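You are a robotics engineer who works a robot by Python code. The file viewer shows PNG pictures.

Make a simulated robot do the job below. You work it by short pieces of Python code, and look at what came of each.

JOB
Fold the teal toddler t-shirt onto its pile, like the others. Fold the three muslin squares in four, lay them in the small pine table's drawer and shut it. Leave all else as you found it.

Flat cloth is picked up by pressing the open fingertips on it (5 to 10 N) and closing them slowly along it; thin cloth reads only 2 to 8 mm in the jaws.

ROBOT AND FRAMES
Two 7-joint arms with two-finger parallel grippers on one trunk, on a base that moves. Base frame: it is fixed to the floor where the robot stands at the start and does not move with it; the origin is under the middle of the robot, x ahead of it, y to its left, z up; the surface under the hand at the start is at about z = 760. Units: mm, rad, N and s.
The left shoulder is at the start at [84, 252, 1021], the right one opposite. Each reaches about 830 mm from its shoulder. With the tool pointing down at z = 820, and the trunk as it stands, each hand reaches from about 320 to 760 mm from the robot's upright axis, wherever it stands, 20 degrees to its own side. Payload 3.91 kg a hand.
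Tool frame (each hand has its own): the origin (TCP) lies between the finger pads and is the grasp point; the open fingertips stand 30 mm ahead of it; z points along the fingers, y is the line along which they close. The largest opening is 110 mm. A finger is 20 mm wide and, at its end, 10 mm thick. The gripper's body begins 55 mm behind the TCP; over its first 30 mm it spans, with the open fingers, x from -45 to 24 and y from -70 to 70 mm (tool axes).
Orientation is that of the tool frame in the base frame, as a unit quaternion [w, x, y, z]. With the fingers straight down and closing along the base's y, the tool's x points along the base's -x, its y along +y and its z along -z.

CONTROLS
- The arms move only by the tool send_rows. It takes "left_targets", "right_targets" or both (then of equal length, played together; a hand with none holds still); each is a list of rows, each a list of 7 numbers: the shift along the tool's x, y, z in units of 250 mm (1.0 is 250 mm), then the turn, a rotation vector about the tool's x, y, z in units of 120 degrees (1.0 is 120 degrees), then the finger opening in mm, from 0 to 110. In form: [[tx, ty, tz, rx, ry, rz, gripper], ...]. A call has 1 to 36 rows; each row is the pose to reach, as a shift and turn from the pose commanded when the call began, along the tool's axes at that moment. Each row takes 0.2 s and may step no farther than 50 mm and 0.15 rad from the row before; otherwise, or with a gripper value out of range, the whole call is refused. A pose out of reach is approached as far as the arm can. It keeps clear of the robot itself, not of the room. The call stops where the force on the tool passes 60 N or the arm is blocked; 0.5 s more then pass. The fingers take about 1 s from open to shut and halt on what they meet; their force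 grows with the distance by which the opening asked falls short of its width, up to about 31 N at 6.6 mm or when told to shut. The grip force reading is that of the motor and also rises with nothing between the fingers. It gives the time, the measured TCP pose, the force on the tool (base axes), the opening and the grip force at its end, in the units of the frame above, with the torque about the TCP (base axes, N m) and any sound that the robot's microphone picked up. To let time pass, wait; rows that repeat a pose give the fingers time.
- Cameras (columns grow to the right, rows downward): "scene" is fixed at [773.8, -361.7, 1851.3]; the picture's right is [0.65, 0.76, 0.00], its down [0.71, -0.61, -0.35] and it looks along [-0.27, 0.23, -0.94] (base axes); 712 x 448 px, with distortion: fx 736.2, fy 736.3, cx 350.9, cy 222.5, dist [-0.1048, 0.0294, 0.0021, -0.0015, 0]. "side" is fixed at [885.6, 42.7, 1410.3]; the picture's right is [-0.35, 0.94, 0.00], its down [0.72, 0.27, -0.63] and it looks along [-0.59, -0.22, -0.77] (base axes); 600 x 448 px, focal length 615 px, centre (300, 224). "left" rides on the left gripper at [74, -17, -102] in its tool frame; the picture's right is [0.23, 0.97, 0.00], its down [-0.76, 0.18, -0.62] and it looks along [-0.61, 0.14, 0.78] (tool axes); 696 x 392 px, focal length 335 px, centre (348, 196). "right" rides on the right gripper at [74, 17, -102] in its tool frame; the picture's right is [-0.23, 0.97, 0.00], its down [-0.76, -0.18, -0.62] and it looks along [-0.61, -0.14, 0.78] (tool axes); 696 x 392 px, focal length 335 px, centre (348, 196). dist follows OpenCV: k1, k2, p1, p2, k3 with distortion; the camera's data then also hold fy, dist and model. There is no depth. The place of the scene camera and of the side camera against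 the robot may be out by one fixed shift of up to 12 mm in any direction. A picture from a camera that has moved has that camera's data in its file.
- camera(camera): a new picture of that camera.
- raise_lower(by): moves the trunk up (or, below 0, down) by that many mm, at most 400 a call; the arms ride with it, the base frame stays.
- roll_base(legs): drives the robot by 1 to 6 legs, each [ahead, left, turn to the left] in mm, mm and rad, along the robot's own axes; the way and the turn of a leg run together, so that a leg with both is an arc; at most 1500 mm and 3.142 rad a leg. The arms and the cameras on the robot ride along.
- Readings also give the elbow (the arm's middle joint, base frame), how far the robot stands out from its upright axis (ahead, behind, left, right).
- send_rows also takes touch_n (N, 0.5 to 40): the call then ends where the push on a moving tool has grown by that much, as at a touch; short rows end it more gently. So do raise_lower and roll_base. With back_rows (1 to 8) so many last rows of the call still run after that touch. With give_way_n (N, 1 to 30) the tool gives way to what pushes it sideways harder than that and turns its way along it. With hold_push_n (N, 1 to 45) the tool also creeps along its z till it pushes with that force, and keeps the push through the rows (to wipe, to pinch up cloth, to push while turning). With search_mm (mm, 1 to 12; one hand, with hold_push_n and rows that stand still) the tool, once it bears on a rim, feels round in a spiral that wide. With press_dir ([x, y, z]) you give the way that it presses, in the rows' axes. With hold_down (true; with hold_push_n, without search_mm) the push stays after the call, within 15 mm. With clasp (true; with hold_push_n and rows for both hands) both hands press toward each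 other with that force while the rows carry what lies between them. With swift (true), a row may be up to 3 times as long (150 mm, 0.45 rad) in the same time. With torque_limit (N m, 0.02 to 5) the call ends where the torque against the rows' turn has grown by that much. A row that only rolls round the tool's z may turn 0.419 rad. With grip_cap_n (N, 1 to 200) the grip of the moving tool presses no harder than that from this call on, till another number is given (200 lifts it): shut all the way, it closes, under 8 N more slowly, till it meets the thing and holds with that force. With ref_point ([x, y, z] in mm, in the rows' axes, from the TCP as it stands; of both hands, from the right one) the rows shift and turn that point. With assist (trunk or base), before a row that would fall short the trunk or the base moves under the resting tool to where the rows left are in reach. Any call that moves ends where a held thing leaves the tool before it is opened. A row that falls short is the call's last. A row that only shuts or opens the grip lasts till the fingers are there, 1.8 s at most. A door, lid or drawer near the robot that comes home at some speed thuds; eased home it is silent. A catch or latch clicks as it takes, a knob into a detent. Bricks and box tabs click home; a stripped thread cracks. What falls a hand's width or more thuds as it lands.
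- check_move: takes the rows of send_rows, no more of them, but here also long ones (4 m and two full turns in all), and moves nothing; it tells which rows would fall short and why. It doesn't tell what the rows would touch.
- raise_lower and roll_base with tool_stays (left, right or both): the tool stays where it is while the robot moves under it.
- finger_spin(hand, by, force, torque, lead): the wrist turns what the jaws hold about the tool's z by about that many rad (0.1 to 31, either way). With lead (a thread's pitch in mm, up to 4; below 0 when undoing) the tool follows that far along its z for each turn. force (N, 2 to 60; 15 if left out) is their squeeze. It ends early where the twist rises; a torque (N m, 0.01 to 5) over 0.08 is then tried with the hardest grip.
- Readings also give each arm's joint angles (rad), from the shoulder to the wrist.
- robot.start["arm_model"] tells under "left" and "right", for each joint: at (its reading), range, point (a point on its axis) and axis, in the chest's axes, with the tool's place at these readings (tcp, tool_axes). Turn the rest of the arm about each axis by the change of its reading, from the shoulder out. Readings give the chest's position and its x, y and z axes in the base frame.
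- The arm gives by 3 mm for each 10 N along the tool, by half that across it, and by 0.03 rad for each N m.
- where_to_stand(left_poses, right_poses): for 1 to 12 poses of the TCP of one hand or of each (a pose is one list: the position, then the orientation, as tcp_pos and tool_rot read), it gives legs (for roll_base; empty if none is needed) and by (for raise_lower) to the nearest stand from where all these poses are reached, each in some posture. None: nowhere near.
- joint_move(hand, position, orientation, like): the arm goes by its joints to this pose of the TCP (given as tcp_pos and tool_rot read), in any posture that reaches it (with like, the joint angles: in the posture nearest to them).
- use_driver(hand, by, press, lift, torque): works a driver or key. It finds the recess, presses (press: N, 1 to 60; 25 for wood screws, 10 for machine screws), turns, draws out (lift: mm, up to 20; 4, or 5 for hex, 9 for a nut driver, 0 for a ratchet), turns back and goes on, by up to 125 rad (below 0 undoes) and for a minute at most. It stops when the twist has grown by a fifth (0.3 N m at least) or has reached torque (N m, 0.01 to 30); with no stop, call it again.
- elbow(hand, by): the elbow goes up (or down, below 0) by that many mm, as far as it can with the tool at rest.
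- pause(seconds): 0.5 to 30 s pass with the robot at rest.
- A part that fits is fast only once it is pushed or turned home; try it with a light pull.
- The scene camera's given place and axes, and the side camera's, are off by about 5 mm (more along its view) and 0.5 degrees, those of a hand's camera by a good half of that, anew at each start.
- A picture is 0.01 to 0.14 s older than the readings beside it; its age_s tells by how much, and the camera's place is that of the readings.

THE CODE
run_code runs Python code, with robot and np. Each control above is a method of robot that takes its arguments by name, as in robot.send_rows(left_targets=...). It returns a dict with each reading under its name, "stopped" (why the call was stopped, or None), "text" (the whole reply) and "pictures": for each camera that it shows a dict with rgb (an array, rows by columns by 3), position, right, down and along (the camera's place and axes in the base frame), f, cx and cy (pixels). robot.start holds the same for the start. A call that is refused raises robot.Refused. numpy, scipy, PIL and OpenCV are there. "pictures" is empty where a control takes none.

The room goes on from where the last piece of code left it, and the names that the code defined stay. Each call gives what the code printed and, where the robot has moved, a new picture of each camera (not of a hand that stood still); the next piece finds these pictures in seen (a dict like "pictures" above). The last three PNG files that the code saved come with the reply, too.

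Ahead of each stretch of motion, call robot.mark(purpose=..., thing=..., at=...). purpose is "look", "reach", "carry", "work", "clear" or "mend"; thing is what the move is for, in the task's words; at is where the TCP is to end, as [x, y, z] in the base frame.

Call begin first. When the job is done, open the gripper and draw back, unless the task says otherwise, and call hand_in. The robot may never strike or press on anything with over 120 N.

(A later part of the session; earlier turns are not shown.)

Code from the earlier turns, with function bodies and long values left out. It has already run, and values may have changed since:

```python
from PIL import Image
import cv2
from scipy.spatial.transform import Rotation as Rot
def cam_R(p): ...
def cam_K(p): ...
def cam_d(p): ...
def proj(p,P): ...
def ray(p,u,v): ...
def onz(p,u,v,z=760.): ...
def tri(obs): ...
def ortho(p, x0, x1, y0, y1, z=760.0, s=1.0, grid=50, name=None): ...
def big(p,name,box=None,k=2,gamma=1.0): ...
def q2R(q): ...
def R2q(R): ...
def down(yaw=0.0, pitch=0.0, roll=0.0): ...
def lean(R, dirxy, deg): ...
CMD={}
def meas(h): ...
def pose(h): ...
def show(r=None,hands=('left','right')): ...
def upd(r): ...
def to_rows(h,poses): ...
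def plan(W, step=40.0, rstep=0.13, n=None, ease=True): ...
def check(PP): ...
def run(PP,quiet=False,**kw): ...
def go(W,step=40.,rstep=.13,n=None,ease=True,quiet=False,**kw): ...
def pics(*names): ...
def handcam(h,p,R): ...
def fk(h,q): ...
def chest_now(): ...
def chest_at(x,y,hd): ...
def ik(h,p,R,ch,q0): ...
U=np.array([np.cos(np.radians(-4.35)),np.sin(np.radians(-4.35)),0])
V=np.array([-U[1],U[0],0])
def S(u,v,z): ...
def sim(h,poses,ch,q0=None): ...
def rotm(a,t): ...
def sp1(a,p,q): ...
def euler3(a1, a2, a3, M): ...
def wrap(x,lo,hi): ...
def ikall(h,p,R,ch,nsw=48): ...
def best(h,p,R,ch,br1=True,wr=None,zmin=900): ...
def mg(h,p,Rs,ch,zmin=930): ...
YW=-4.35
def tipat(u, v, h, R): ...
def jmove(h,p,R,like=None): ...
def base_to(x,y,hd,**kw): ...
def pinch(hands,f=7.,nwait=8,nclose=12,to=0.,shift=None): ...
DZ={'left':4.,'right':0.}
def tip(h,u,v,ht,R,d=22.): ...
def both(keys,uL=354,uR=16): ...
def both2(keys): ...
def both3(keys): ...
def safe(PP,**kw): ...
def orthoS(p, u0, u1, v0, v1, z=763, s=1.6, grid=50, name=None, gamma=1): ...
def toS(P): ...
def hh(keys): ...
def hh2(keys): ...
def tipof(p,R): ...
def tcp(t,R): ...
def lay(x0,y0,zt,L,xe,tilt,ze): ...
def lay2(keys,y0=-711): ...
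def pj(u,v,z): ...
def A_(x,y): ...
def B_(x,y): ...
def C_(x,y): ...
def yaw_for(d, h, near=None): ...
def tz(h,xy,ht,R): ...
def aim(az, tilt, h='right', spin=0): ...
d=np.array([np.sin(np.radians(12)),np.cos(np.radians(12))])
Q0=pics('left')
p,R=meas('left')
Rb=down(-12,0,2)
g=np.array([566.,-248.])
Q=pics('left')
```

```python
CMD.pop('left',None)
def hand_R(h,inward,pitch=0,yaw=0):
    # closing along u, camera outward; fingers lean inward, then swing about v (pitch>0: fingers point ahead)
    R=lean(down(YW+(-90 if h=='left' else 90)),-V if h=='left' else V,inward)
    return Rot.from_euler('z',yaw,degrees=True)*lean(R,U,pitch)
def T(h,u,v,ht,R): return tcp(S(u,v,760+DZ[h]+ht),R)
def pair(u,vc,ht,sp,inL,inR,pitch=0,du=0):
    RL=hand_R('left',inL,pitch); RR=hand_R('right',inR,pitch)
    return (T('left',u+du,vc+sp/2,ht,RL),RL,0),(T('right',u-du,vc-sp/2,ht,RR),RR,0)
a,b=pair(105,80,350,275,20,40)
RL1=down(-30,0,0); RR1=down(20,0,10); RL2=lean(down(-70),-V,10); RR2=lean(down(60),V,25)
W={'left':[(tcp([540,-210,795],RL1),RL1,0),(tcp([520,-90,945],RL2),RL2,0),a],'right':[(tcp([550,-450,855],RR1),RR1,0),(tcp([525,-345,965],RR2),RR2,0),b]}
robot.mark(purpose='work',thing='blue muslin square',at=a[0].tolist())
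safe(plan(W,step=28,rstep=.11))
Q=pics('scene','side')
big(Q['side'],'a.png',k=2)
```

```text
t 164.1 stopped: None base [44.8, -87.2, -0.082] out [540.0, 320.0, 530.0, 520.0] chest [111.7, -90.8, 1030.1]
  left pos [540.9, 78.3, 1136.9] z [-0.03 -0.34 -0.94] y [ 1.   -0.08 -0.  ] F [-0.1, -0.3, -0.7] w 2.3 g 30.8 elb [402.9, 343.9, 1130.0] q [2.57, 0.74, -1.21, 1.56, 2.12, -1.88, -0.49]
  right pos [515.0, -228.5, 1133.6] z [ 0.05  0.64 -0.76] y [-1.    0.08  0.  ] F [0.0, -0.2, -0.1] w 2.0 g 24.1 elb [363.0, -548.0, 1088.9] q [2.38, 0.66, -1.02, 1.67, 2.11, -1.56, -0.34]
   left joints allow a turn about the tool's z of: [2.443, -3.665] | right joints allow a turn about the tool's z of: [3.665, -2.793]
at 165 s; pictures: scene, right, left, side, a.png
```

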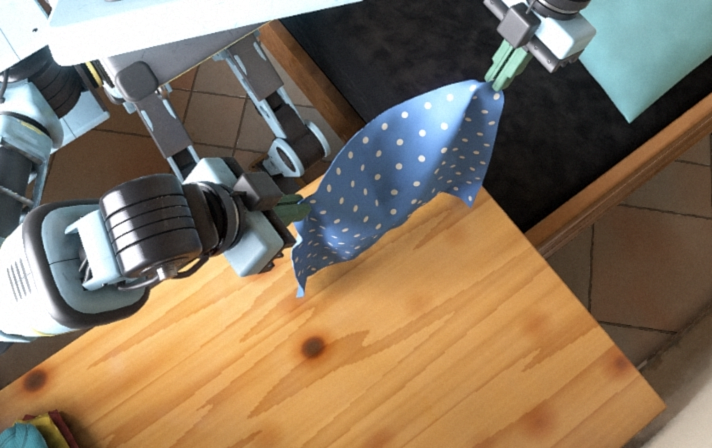

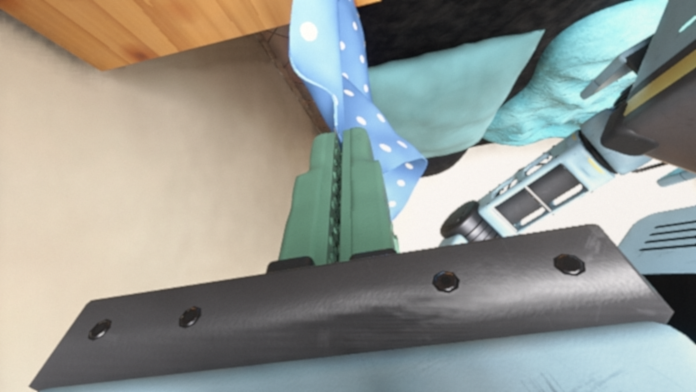

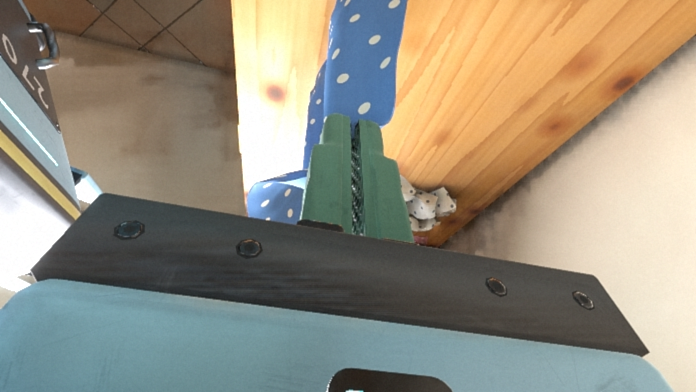

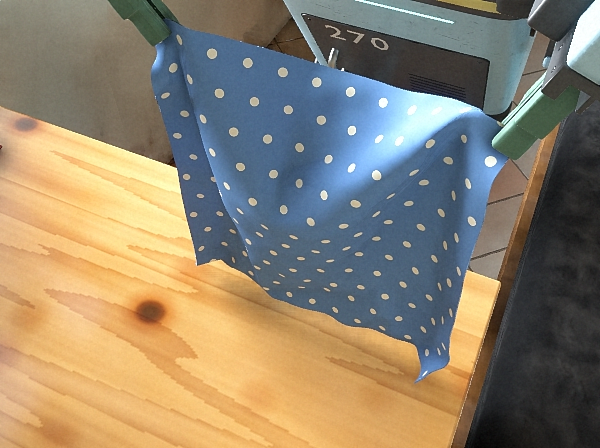

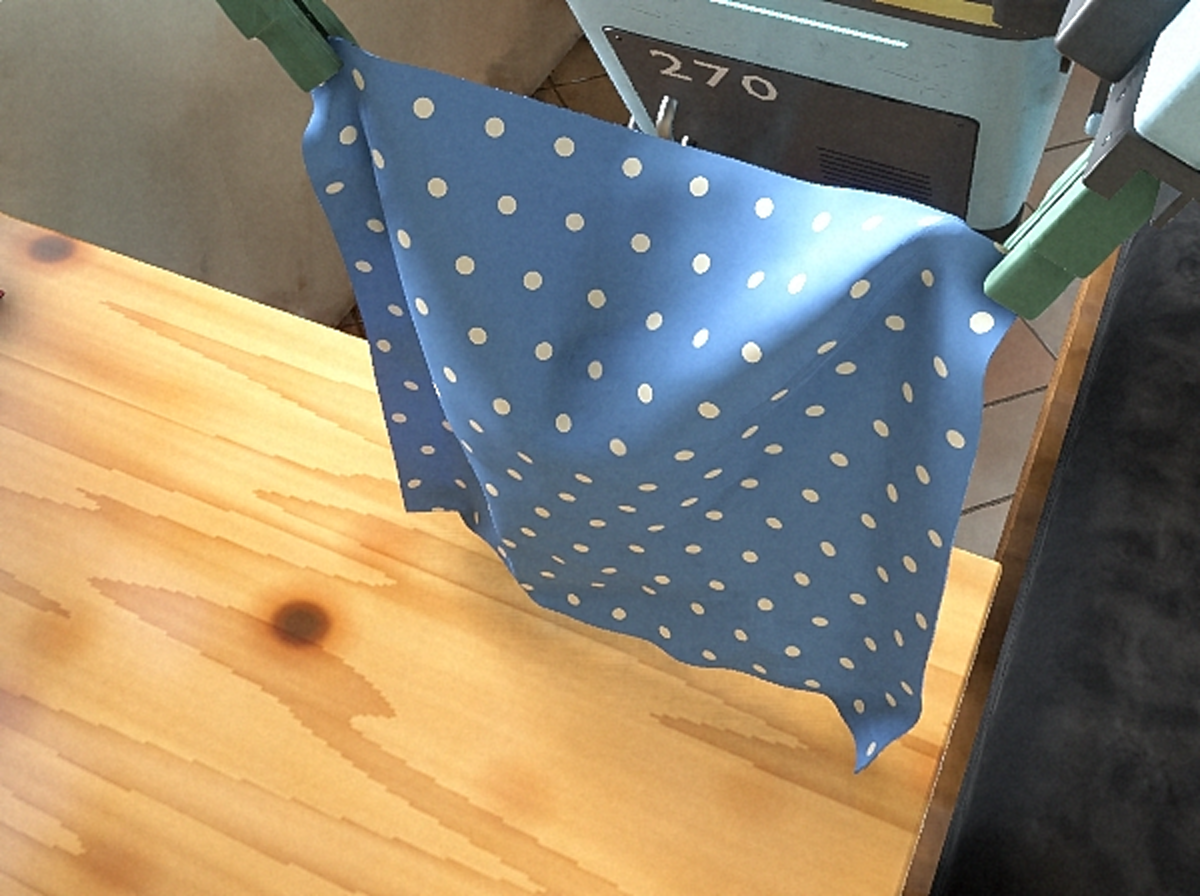

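```python
a,b=pair(95,80,350,300,20,40)
safe(plan({'left':[a],'right':[b]},n=5))
upd(robot.pause(seconds=1)); show()
Q=pics('scene','side')
big(Q['side'],'a.png',k=2); big(Q['scene'],'b.png',box=(240,30,580,330),k=3)
```

```text
t 167.0 stopped: None base [44.8, -87.2, -0.082] out [530.0, 320.0, 540.0, 530.0] chest [111.6, -90.7, 1030.2]
  left pos [530.2, 87.1, 1141.4] z [-0.03 -0.35 -0.94] y [ 1.   -0.08 -0.  ] F [0.0, -0.3, -0.5] w 2.3 g 31.2 elb [396.9, 352.9, 1130.0] q [2.58, 0.77, -1.19, 1.59, 2.14, -1.9, -0.48]
  right pos [504.8, -240.4, 1133.1] z [ 0.05  0.64 -0.77] y [-1.    0.08  0.  ] F [0.0, -0.1, -0.2] w 2.0 g 23.6 elb [355.1, -558.1, 1085.8] q [2.37, 0.7, -1.0, 1.7, 2.13, -1.57, -0.33]
   left joints allow a turn about the tool's z of: [2.443, -3.665] | right joints allow a turn about the tool's z of: [3.665, -2.793]
t 168.3 stopped: None base [44.8, -87.2, -0.082] out [530.0, 320.0, 540.0, 530.0] chest [111.7, -90.7, 1030.1]
  left pos [530.3, 86.9, 1141.4] z [-0.03 -0.35 -0.94] y [ 1.   -0.08 -0.  ] F [0.0, -0.3, -0.5] w 2.3 g 30.6 elb [396.9, 352.0, 1130.1] q [2.58, 0.77, -1.19, 1.59, 2.14, -1.9, -0.48]
  right pos [504.9, -240.3, 1133.2] z [ 0.05  0.64 -0.77] y [-1.    0.08  0.  ] F [0.0, -0.1, 0.0] w 2.0 g 23.9 elb [355.1, -558.1, 1085.8] q [2.37, 0.7, -1.0, 1.7, 2.13, -1.57, -0.33]
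at 169 s; pictures: scene, right, left, side, a.png, b.png
```

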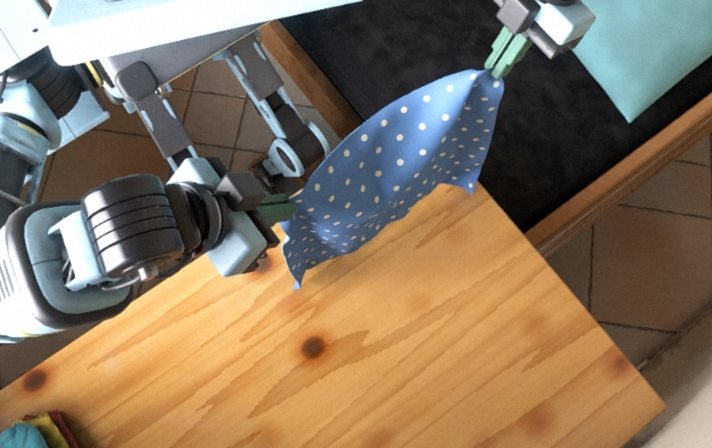

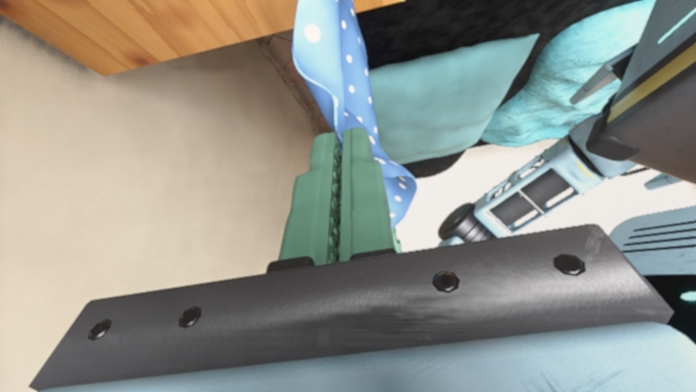

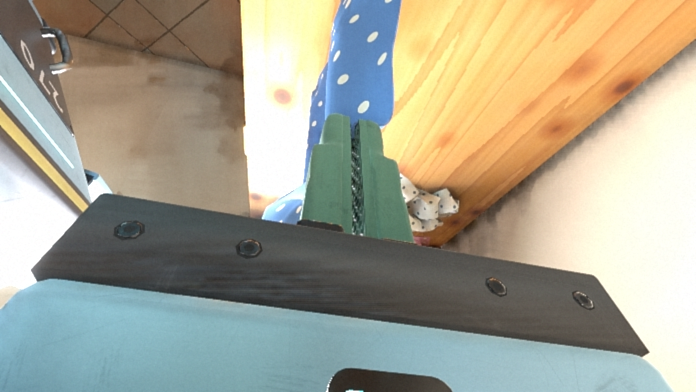

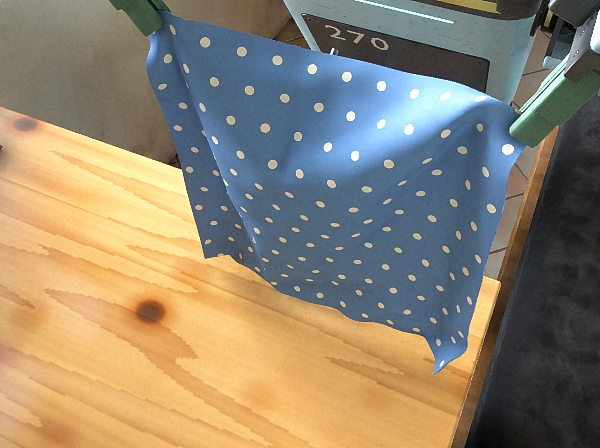

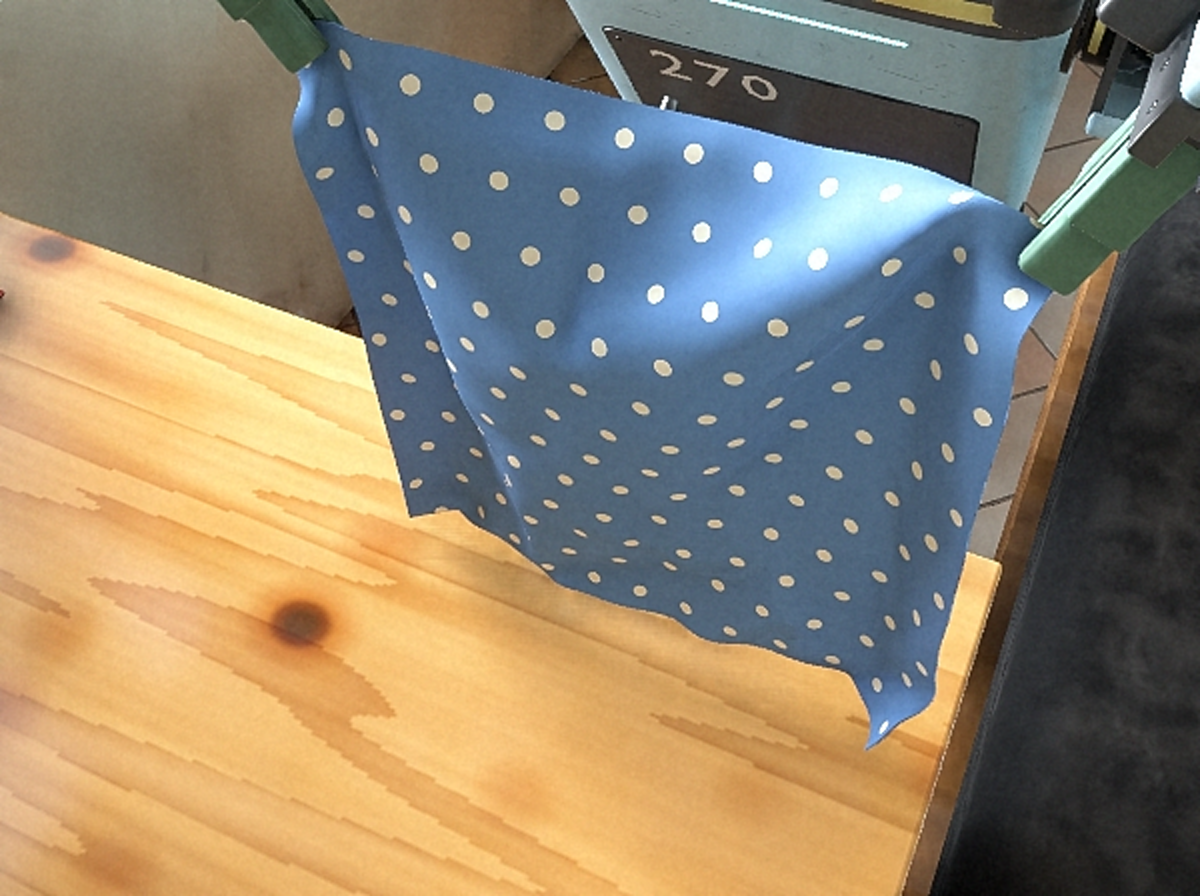

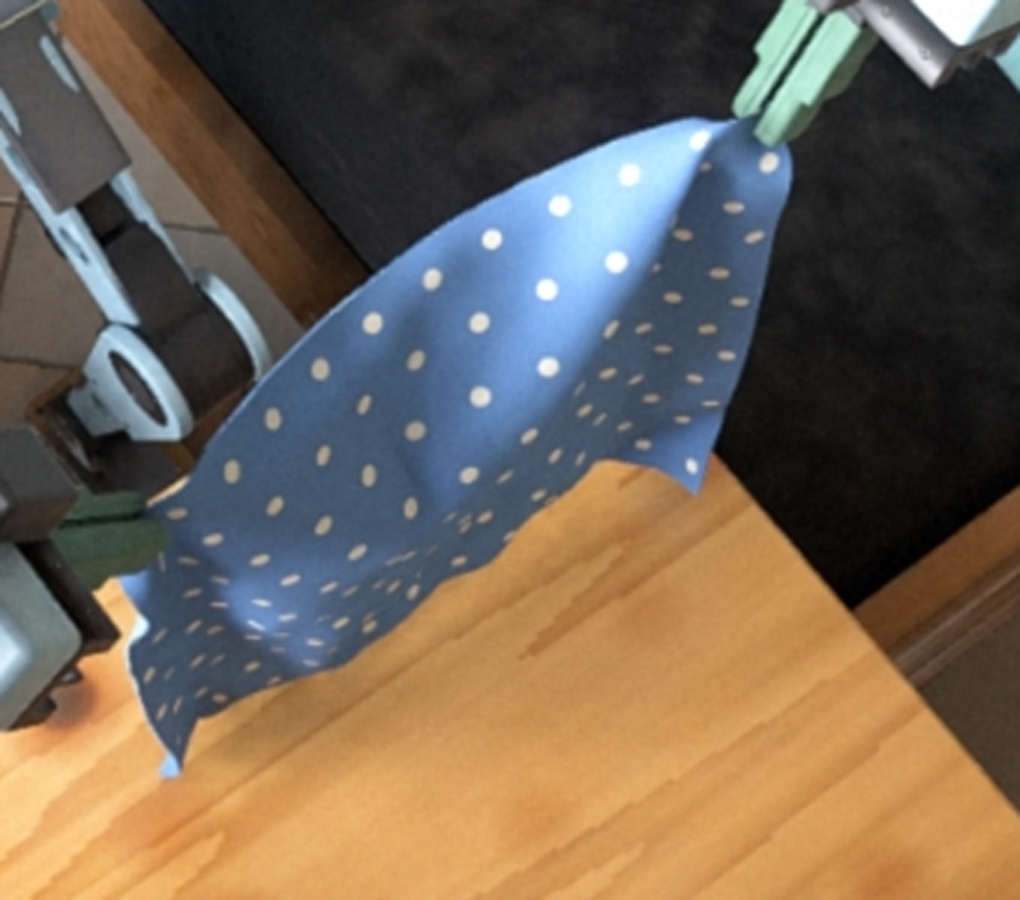

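```python
print(tri([(Q['scene'],240+695/3,30+492/3),(Q['side'],866/2,749/2)]), tri([(Q['scene'],240+170/3,30+776/3),(Q['side'],410/2,517/2)]))
a,b=pair(85,80,350,318,20,40)
safe(plan({'left':[a],'right':[b]},n=4))
Q=pics('scene','side')
big(Q['side'],'a.png',k=2); big(Q['scene'],'b.png',box=(240,30,580,330),k=3)
```

```text
(array([557.57167078,  73.13726944, 789.09741586]), [array([ 0.1, -1.1]), array([-1.2,  0.9])]) (array([ 496.13499982, -231.59353887,  778.76095679]), [array([-0. , -0.4]), array([-0.4,  0.3])])
t 169.7 stopped: None base [44.8, -87.2, -0.082] out [520.0, 320.0, 550.0, 540.0] chest [111.7, -90.7, 1030.1]
  left pos [521.0, 97.1, 1142.2] z [-0.03 -0.35 -0.94] y [ 1.   -0.08 -0.  ] F [0.1, -0.3, -0.6] w 2.3 g 30.8 elb [391.1, 361.9, 1127.0] q [2.58, 0.8, -1.18, 1.62, 2.16, -1.9, -0.47]
  right pos [494.2, -248.6, 1133.0] z [ 0.05  0.64 -0.76] y [-1.    0.08  0.  ] F [0.1, -0.1, -0.1] w 2.0 g 24.0 elb [348.1, -567.0, 1083.1] q [2.36, 0.73, -0.99, 1.74, 2.15, -1.57, -0.32]
   left joints allow a turn about the tool's z of: [2.618, -3.665] | right joints allow a turn about the tool's z of: [3.665, -2.793]
at 171 s; pictures: scene, right, left, side, a.png, b.png
```

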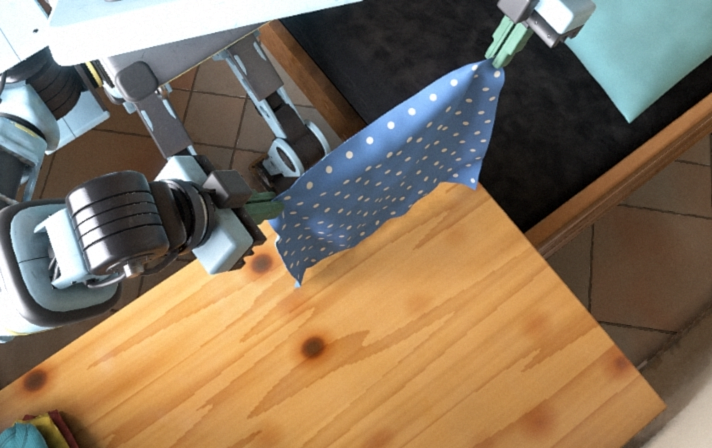

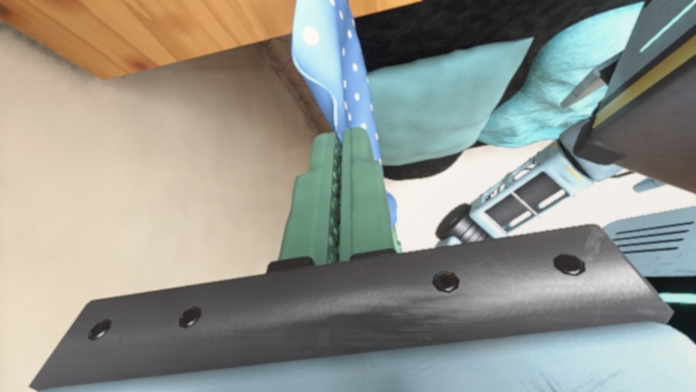

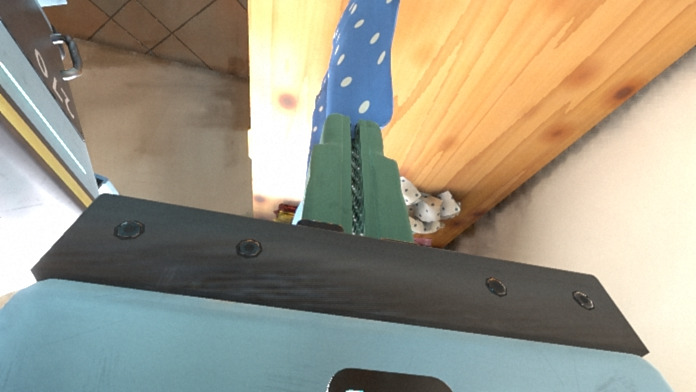

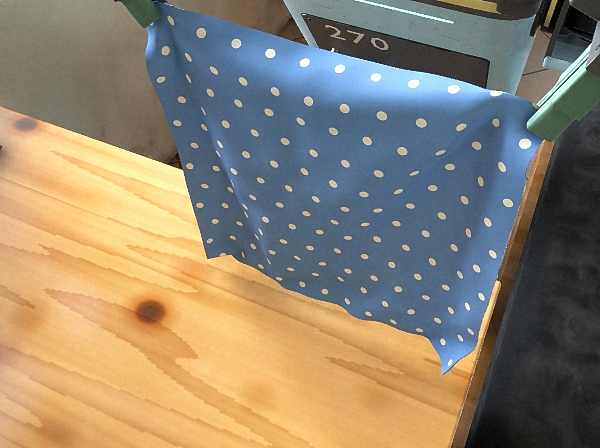

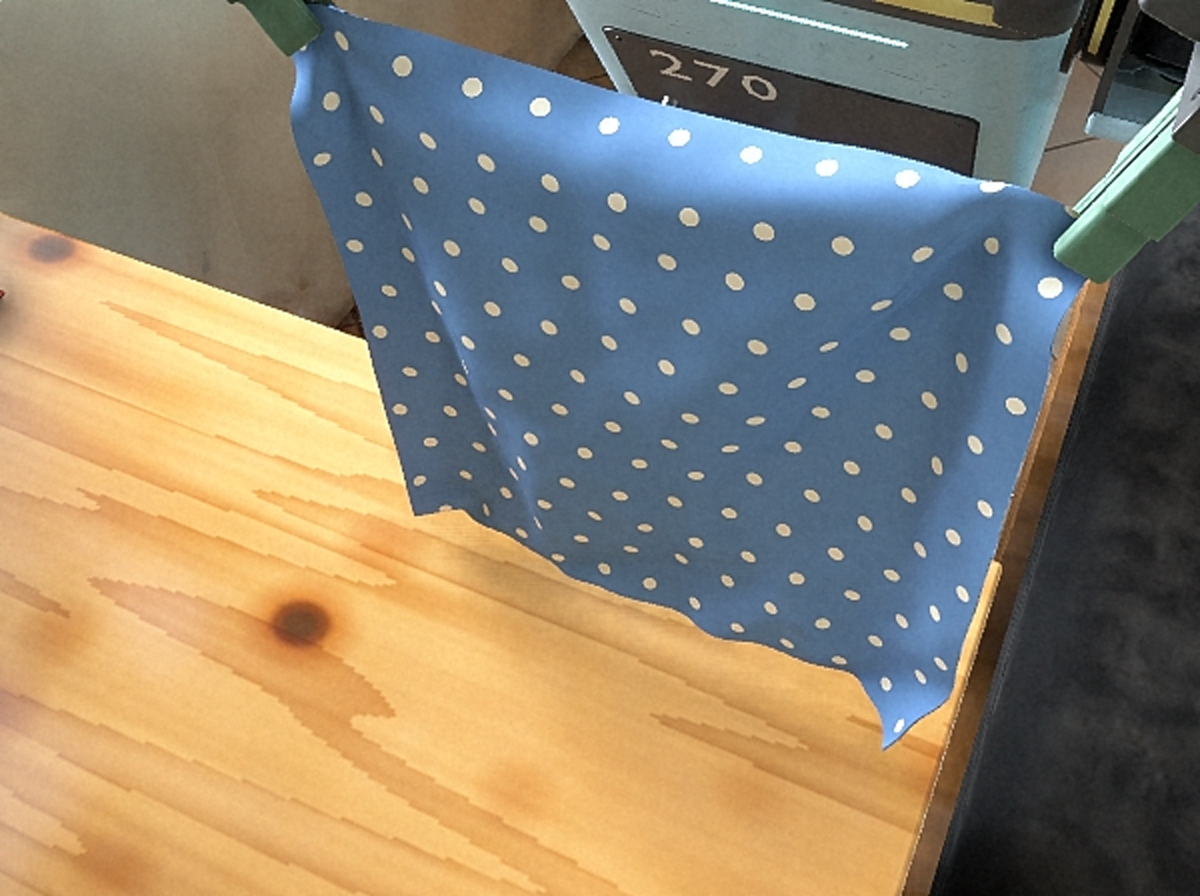

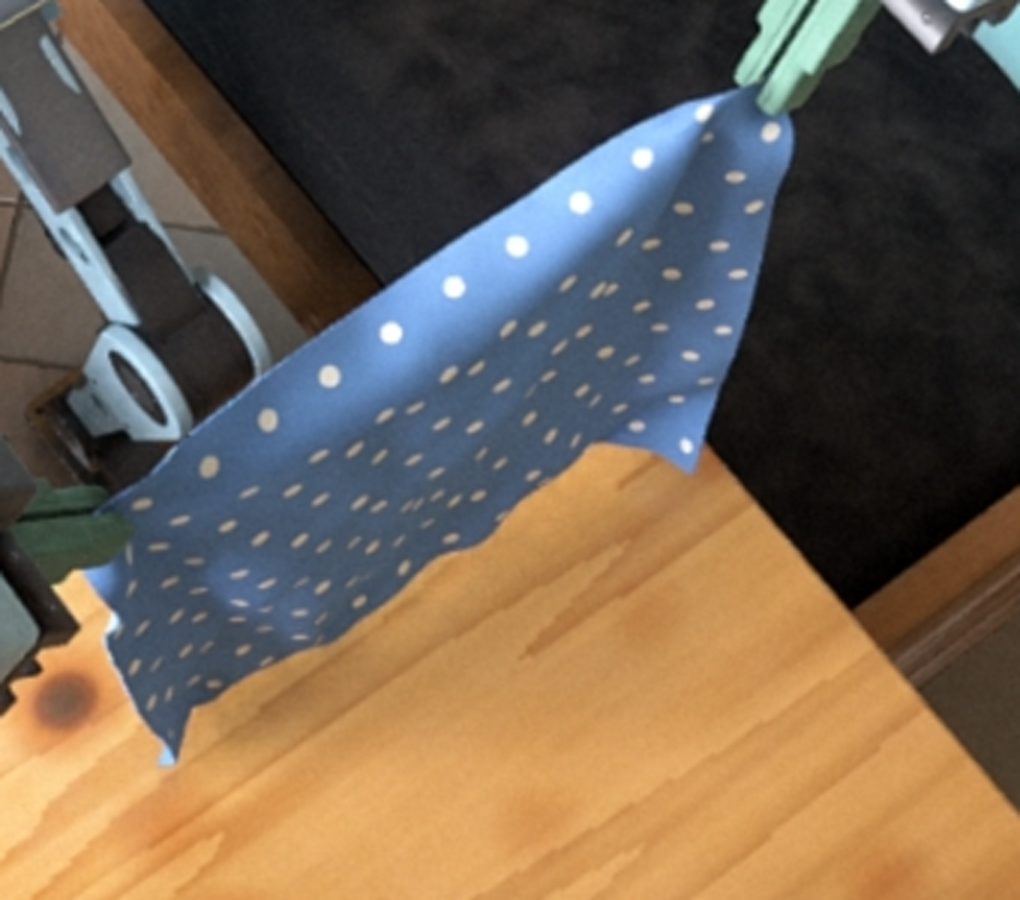

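```python
def PW(keys,inL=20,inR=40):
    W={'left':[],'right':[]}
    for k in keys:
        u,vc,ht,sp,pt=k[:5]; a,b=pair(u,vc,ht,sp,inL,inR,pt,k[5] if len(k)>5 else 0); W['left'].append(a); W['right'].append(b)
    return W
k1=[(200,70,352,320,10),(262,65,345,320,15),(245,65,315,320,15),(150,65,262,320,10),(20,65,222,320,5)]
k2=[(12,65,168,320,0),(90,65,140,320,-5),(150,65,80,320,-12),(178,65,14,320,-20)]
print(check(plan(PW(k1+k2),step=30)))
robot.mark(purpose='work',thing='blue muslin square',at=T('left',178,225,14,hand_R('left',20)).tolist())
safe(plan(PW(k1),step=21))
Q=pics('scene','side')
Image.fromarray(np.hstack([orthoS(Q[c],-60,330,-160,290,z=761,s=2) for c in Q])).save('a.png')
```

```text
every row is in reach
t 176.0 stopped: None base [44.9, -87.2, -0.082] out [450.0, 320.0, 600.0, 600.0] chest [111.7, -90.8, 1030.3]
  left pos [452.4, 88.4, 1013.4] z [ 0.05 -0.35 -0.93] y [ 0.99 -0.08  0.09] F [0.0, -0.4, -0.5] w 2.3 g 31.3 elb [346.9, 423.1, 1070.0] q [2.4, 1.07, -1.21, 2.22, 2.04, -1.57, -0.34]
  right pos [425.5, -259.5, 1005.1] z [ 0.12  0.64 -0.76] y [-0.99  0.08 -0.09] F [0.0, 0.0, -0.1] w 2.0 g 24.0 elb [277.0, -632.1, 1021.0] q [2.1, 1.04, -1.0, 2.28, 2.0, -1.28, -0.3]
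   left joints allow a turn about the tool's z of: [2.793, -3.491] | right joints allow a turn about the tool's z of: [3.491, -2.793]
at 177 s; pictures: scene, right, left, side, a.png
```

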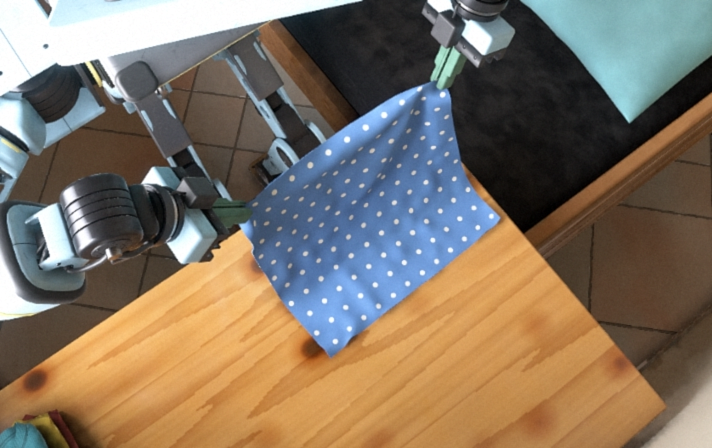

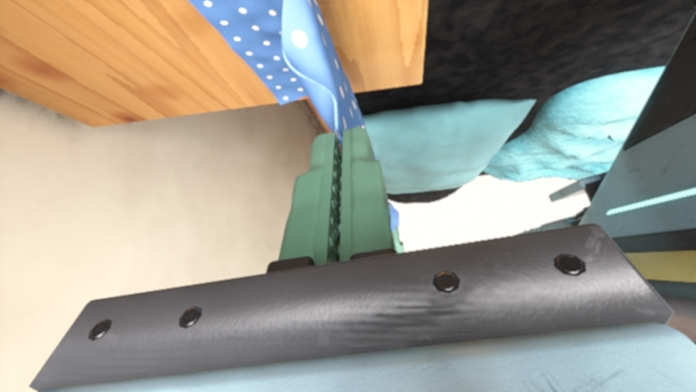

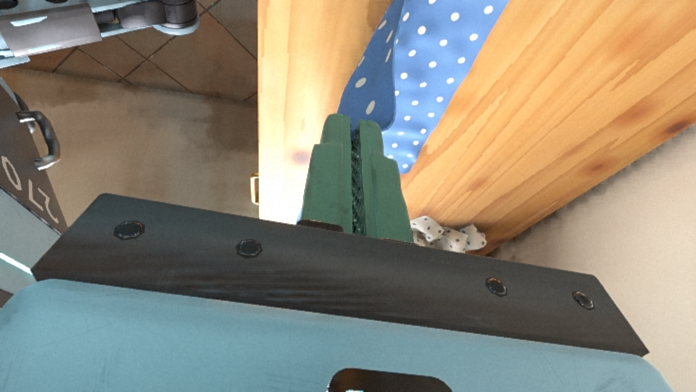

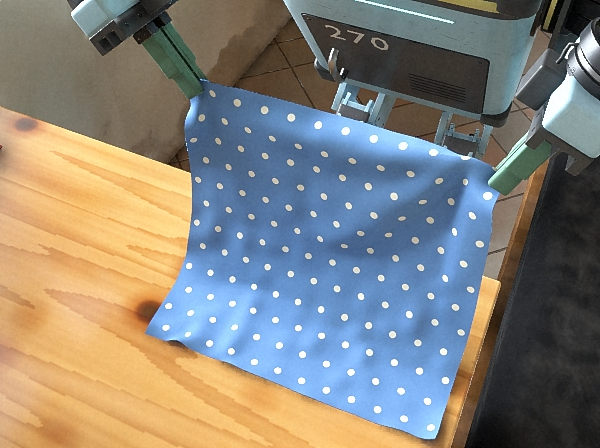

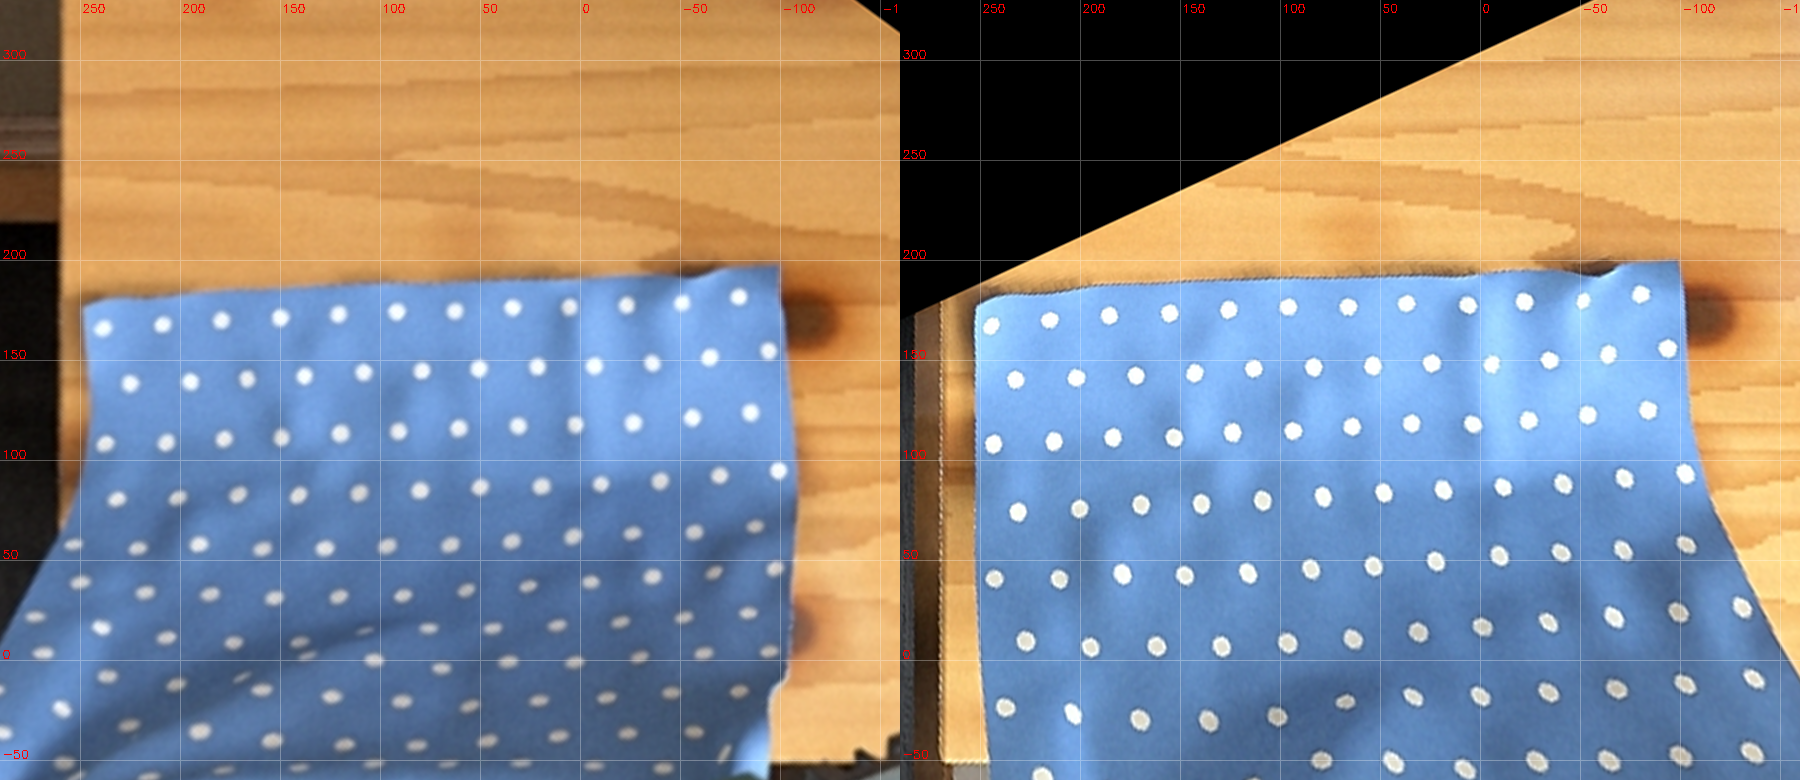

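```python
k2=[(18,70,170,320,0,-3),(85,76,136,319,-6,-6),(142,81,78,318,-14,-8),(170,83,24,317,-20,-9),(173,83,9,317,-22,-9)]
safe(plan(PW(k2),step=22))
Q=pics('scene','side','left','right')
Image.fromarray(np.vstack([np.hstack([orthoS(Q[c],-30,260,-160,290,z=763,s=2) for c in cc]) for cc in (('scene','side'),('left','right'))])).save('a.png')
```

```text
t 180.3 stopped: None base [44.8, -87.2, -0.082] out [680.0, 320.0, 510.0, 490.0] chest [111.5, -90.6, 1030.0]
  left pos [609.8, 92.1, 799.3] z [-0.37 -0.31 -0.87] y [ 0.93 -0.08 -0.37] F [0.0, -0.2, -0.3] w 2.3 g 31.5 elb [431.0, 332.0, 975.1] q [2.0, 0.71, -1.45, 1.36, 1.95, -1.63, -0.86]
  right pos [599.2, -253.0, 792.6] z [-0.23  0.66 -0.71] y [-0.93  0.07  0.37] F [0.5, -0.3, 3.2] w 2.0 g 24.0 elb [371.9, -525.2, 923.8] q [1.82, 0.59, -1.24, 1.31, 2.0, -1.43, -0.81]
   left joints allow a turn about the tool's z of: [2.094, -4.014] | right joints allow a turn about the tool's z of: [4.189, -2.269]
at 181 s; pictures: scene, right, left, side, a.png
```

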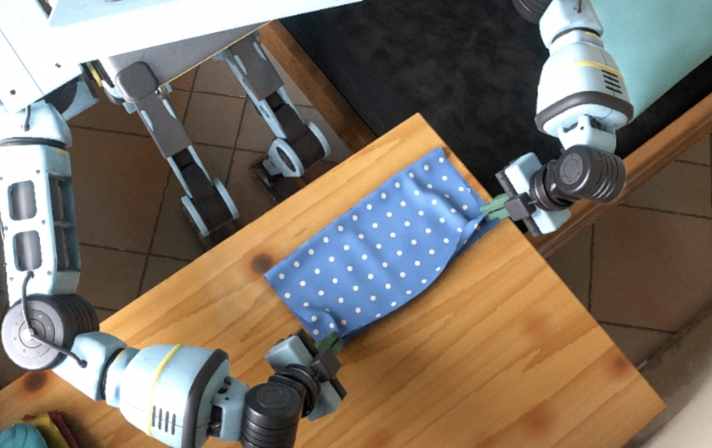

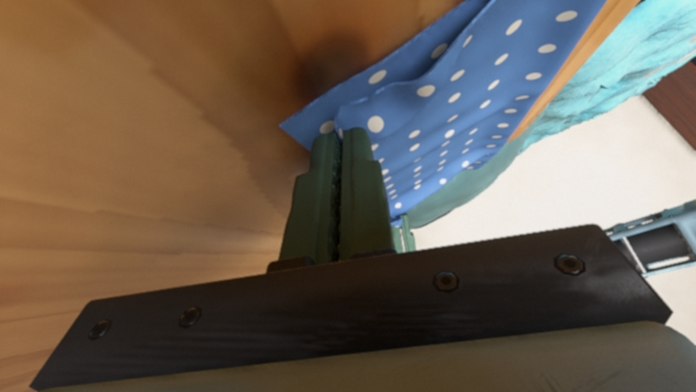

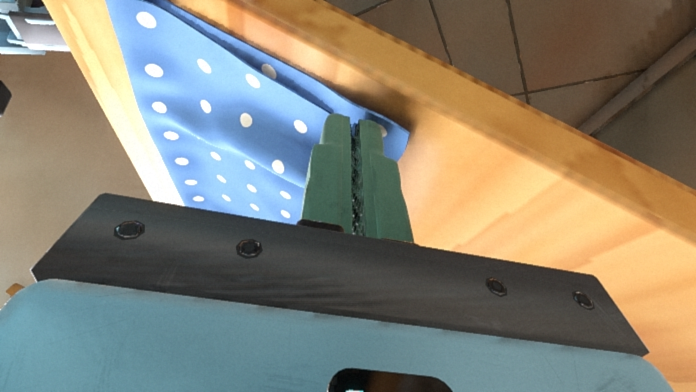

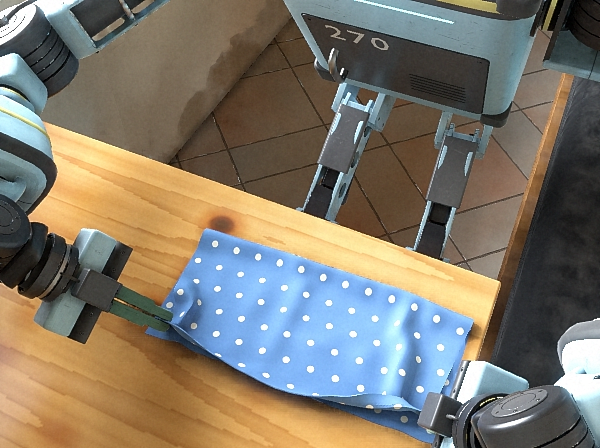

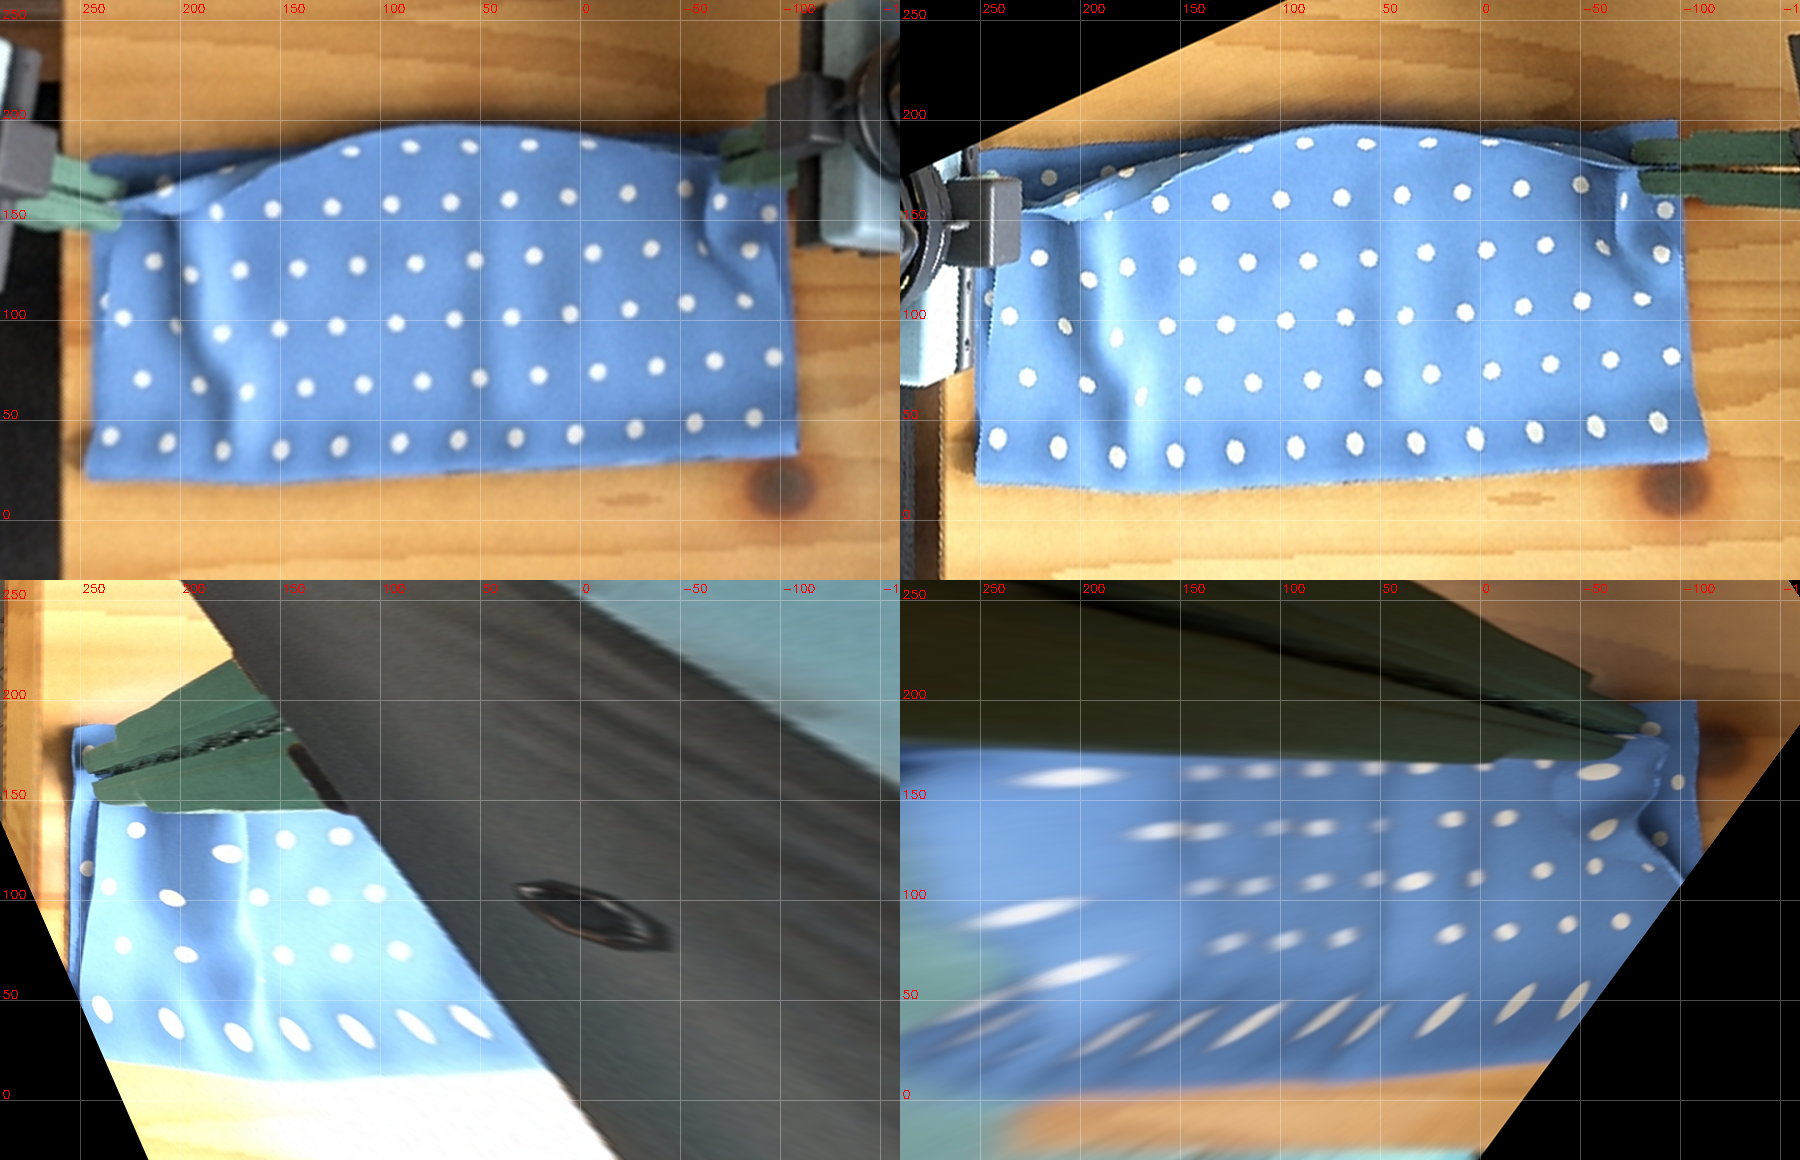

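```python
def release_pair(dirv,stroke=16,rise=45,op=24,out=4):
    W={}
    for h in('left','right'):
        p,R=pose(h); t=tipof(p,R); o=(V if h=='left' else -V)*out
        W[h]=[(tcp(t+[0,0,3]+o*.5,R),R,0),(tcp(t+dirv*(op/2)+o+[0,0,7],R),R,op),(tcp(t+dirv*(op/2+stroke)+o+[0,0,9],R),R,op),(tcp(t+dirv*(op/2+stroke+8)+o+[0,0,rise],R),R,op)]
    return W
robot.mark(purpose='clear',thing='blue muslin square',at=S(200,200,900).tolist())
safe(plan(release_pair(U),step=11,ease=False),quiet=True)
RF=down(YW-180); RN=down(YW)
safe(plan({'left':[(S(215,190,905),down(YW-135),50)],'right':[(S(90,-60,905),down(YW+40),50)]},step=38))
Q=pics('scene','side','left','right')
Image.fromarray(np.vstack([np.hstack([orthoS(Q[c],-30,260,-160,290,z=763,s=2) for c in cc]) for cc in (('scene','side'),('left','right'))])).save('a.png')
```

```text
t 185.3 stopped: None base [44.9, -87.2, -0.082] out [650.0, 320.0, 460.0, 450.0] chest [111.9, -90.8, 1028.6]
  left pos [645.9, 27.0, 905.6] z [ 0. -0. -1.] y [ 0.65 -0.76  0.01] F [-0.1, 0.0, -0.5] w 48.9 g 0.1 elb [460.9, 270.9, 1050.0] q [2.28, 0.51, -1.49, 1.44, 1.64, -1.71, -1.42]
  right pos [502.3, -211.2, 905.8] z [ 0.  0. -1.] y [-0.58  0.81 -0.  ] F [0.2, 0.1, 0.2] w 48.5 g 0.0 elb [400.0, -501.1, 1061.0] q [2.31, 0.5, -1.49, 1.9, 1.73, -1.67, 0.71]
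   left joints allow a turn about the tool's z of: [1.571, -4.363] | right joints allow a turn about the tool's z of: [2.269, -3.665]
at 185 s; pictures: scene, right, left, side, a.png
```

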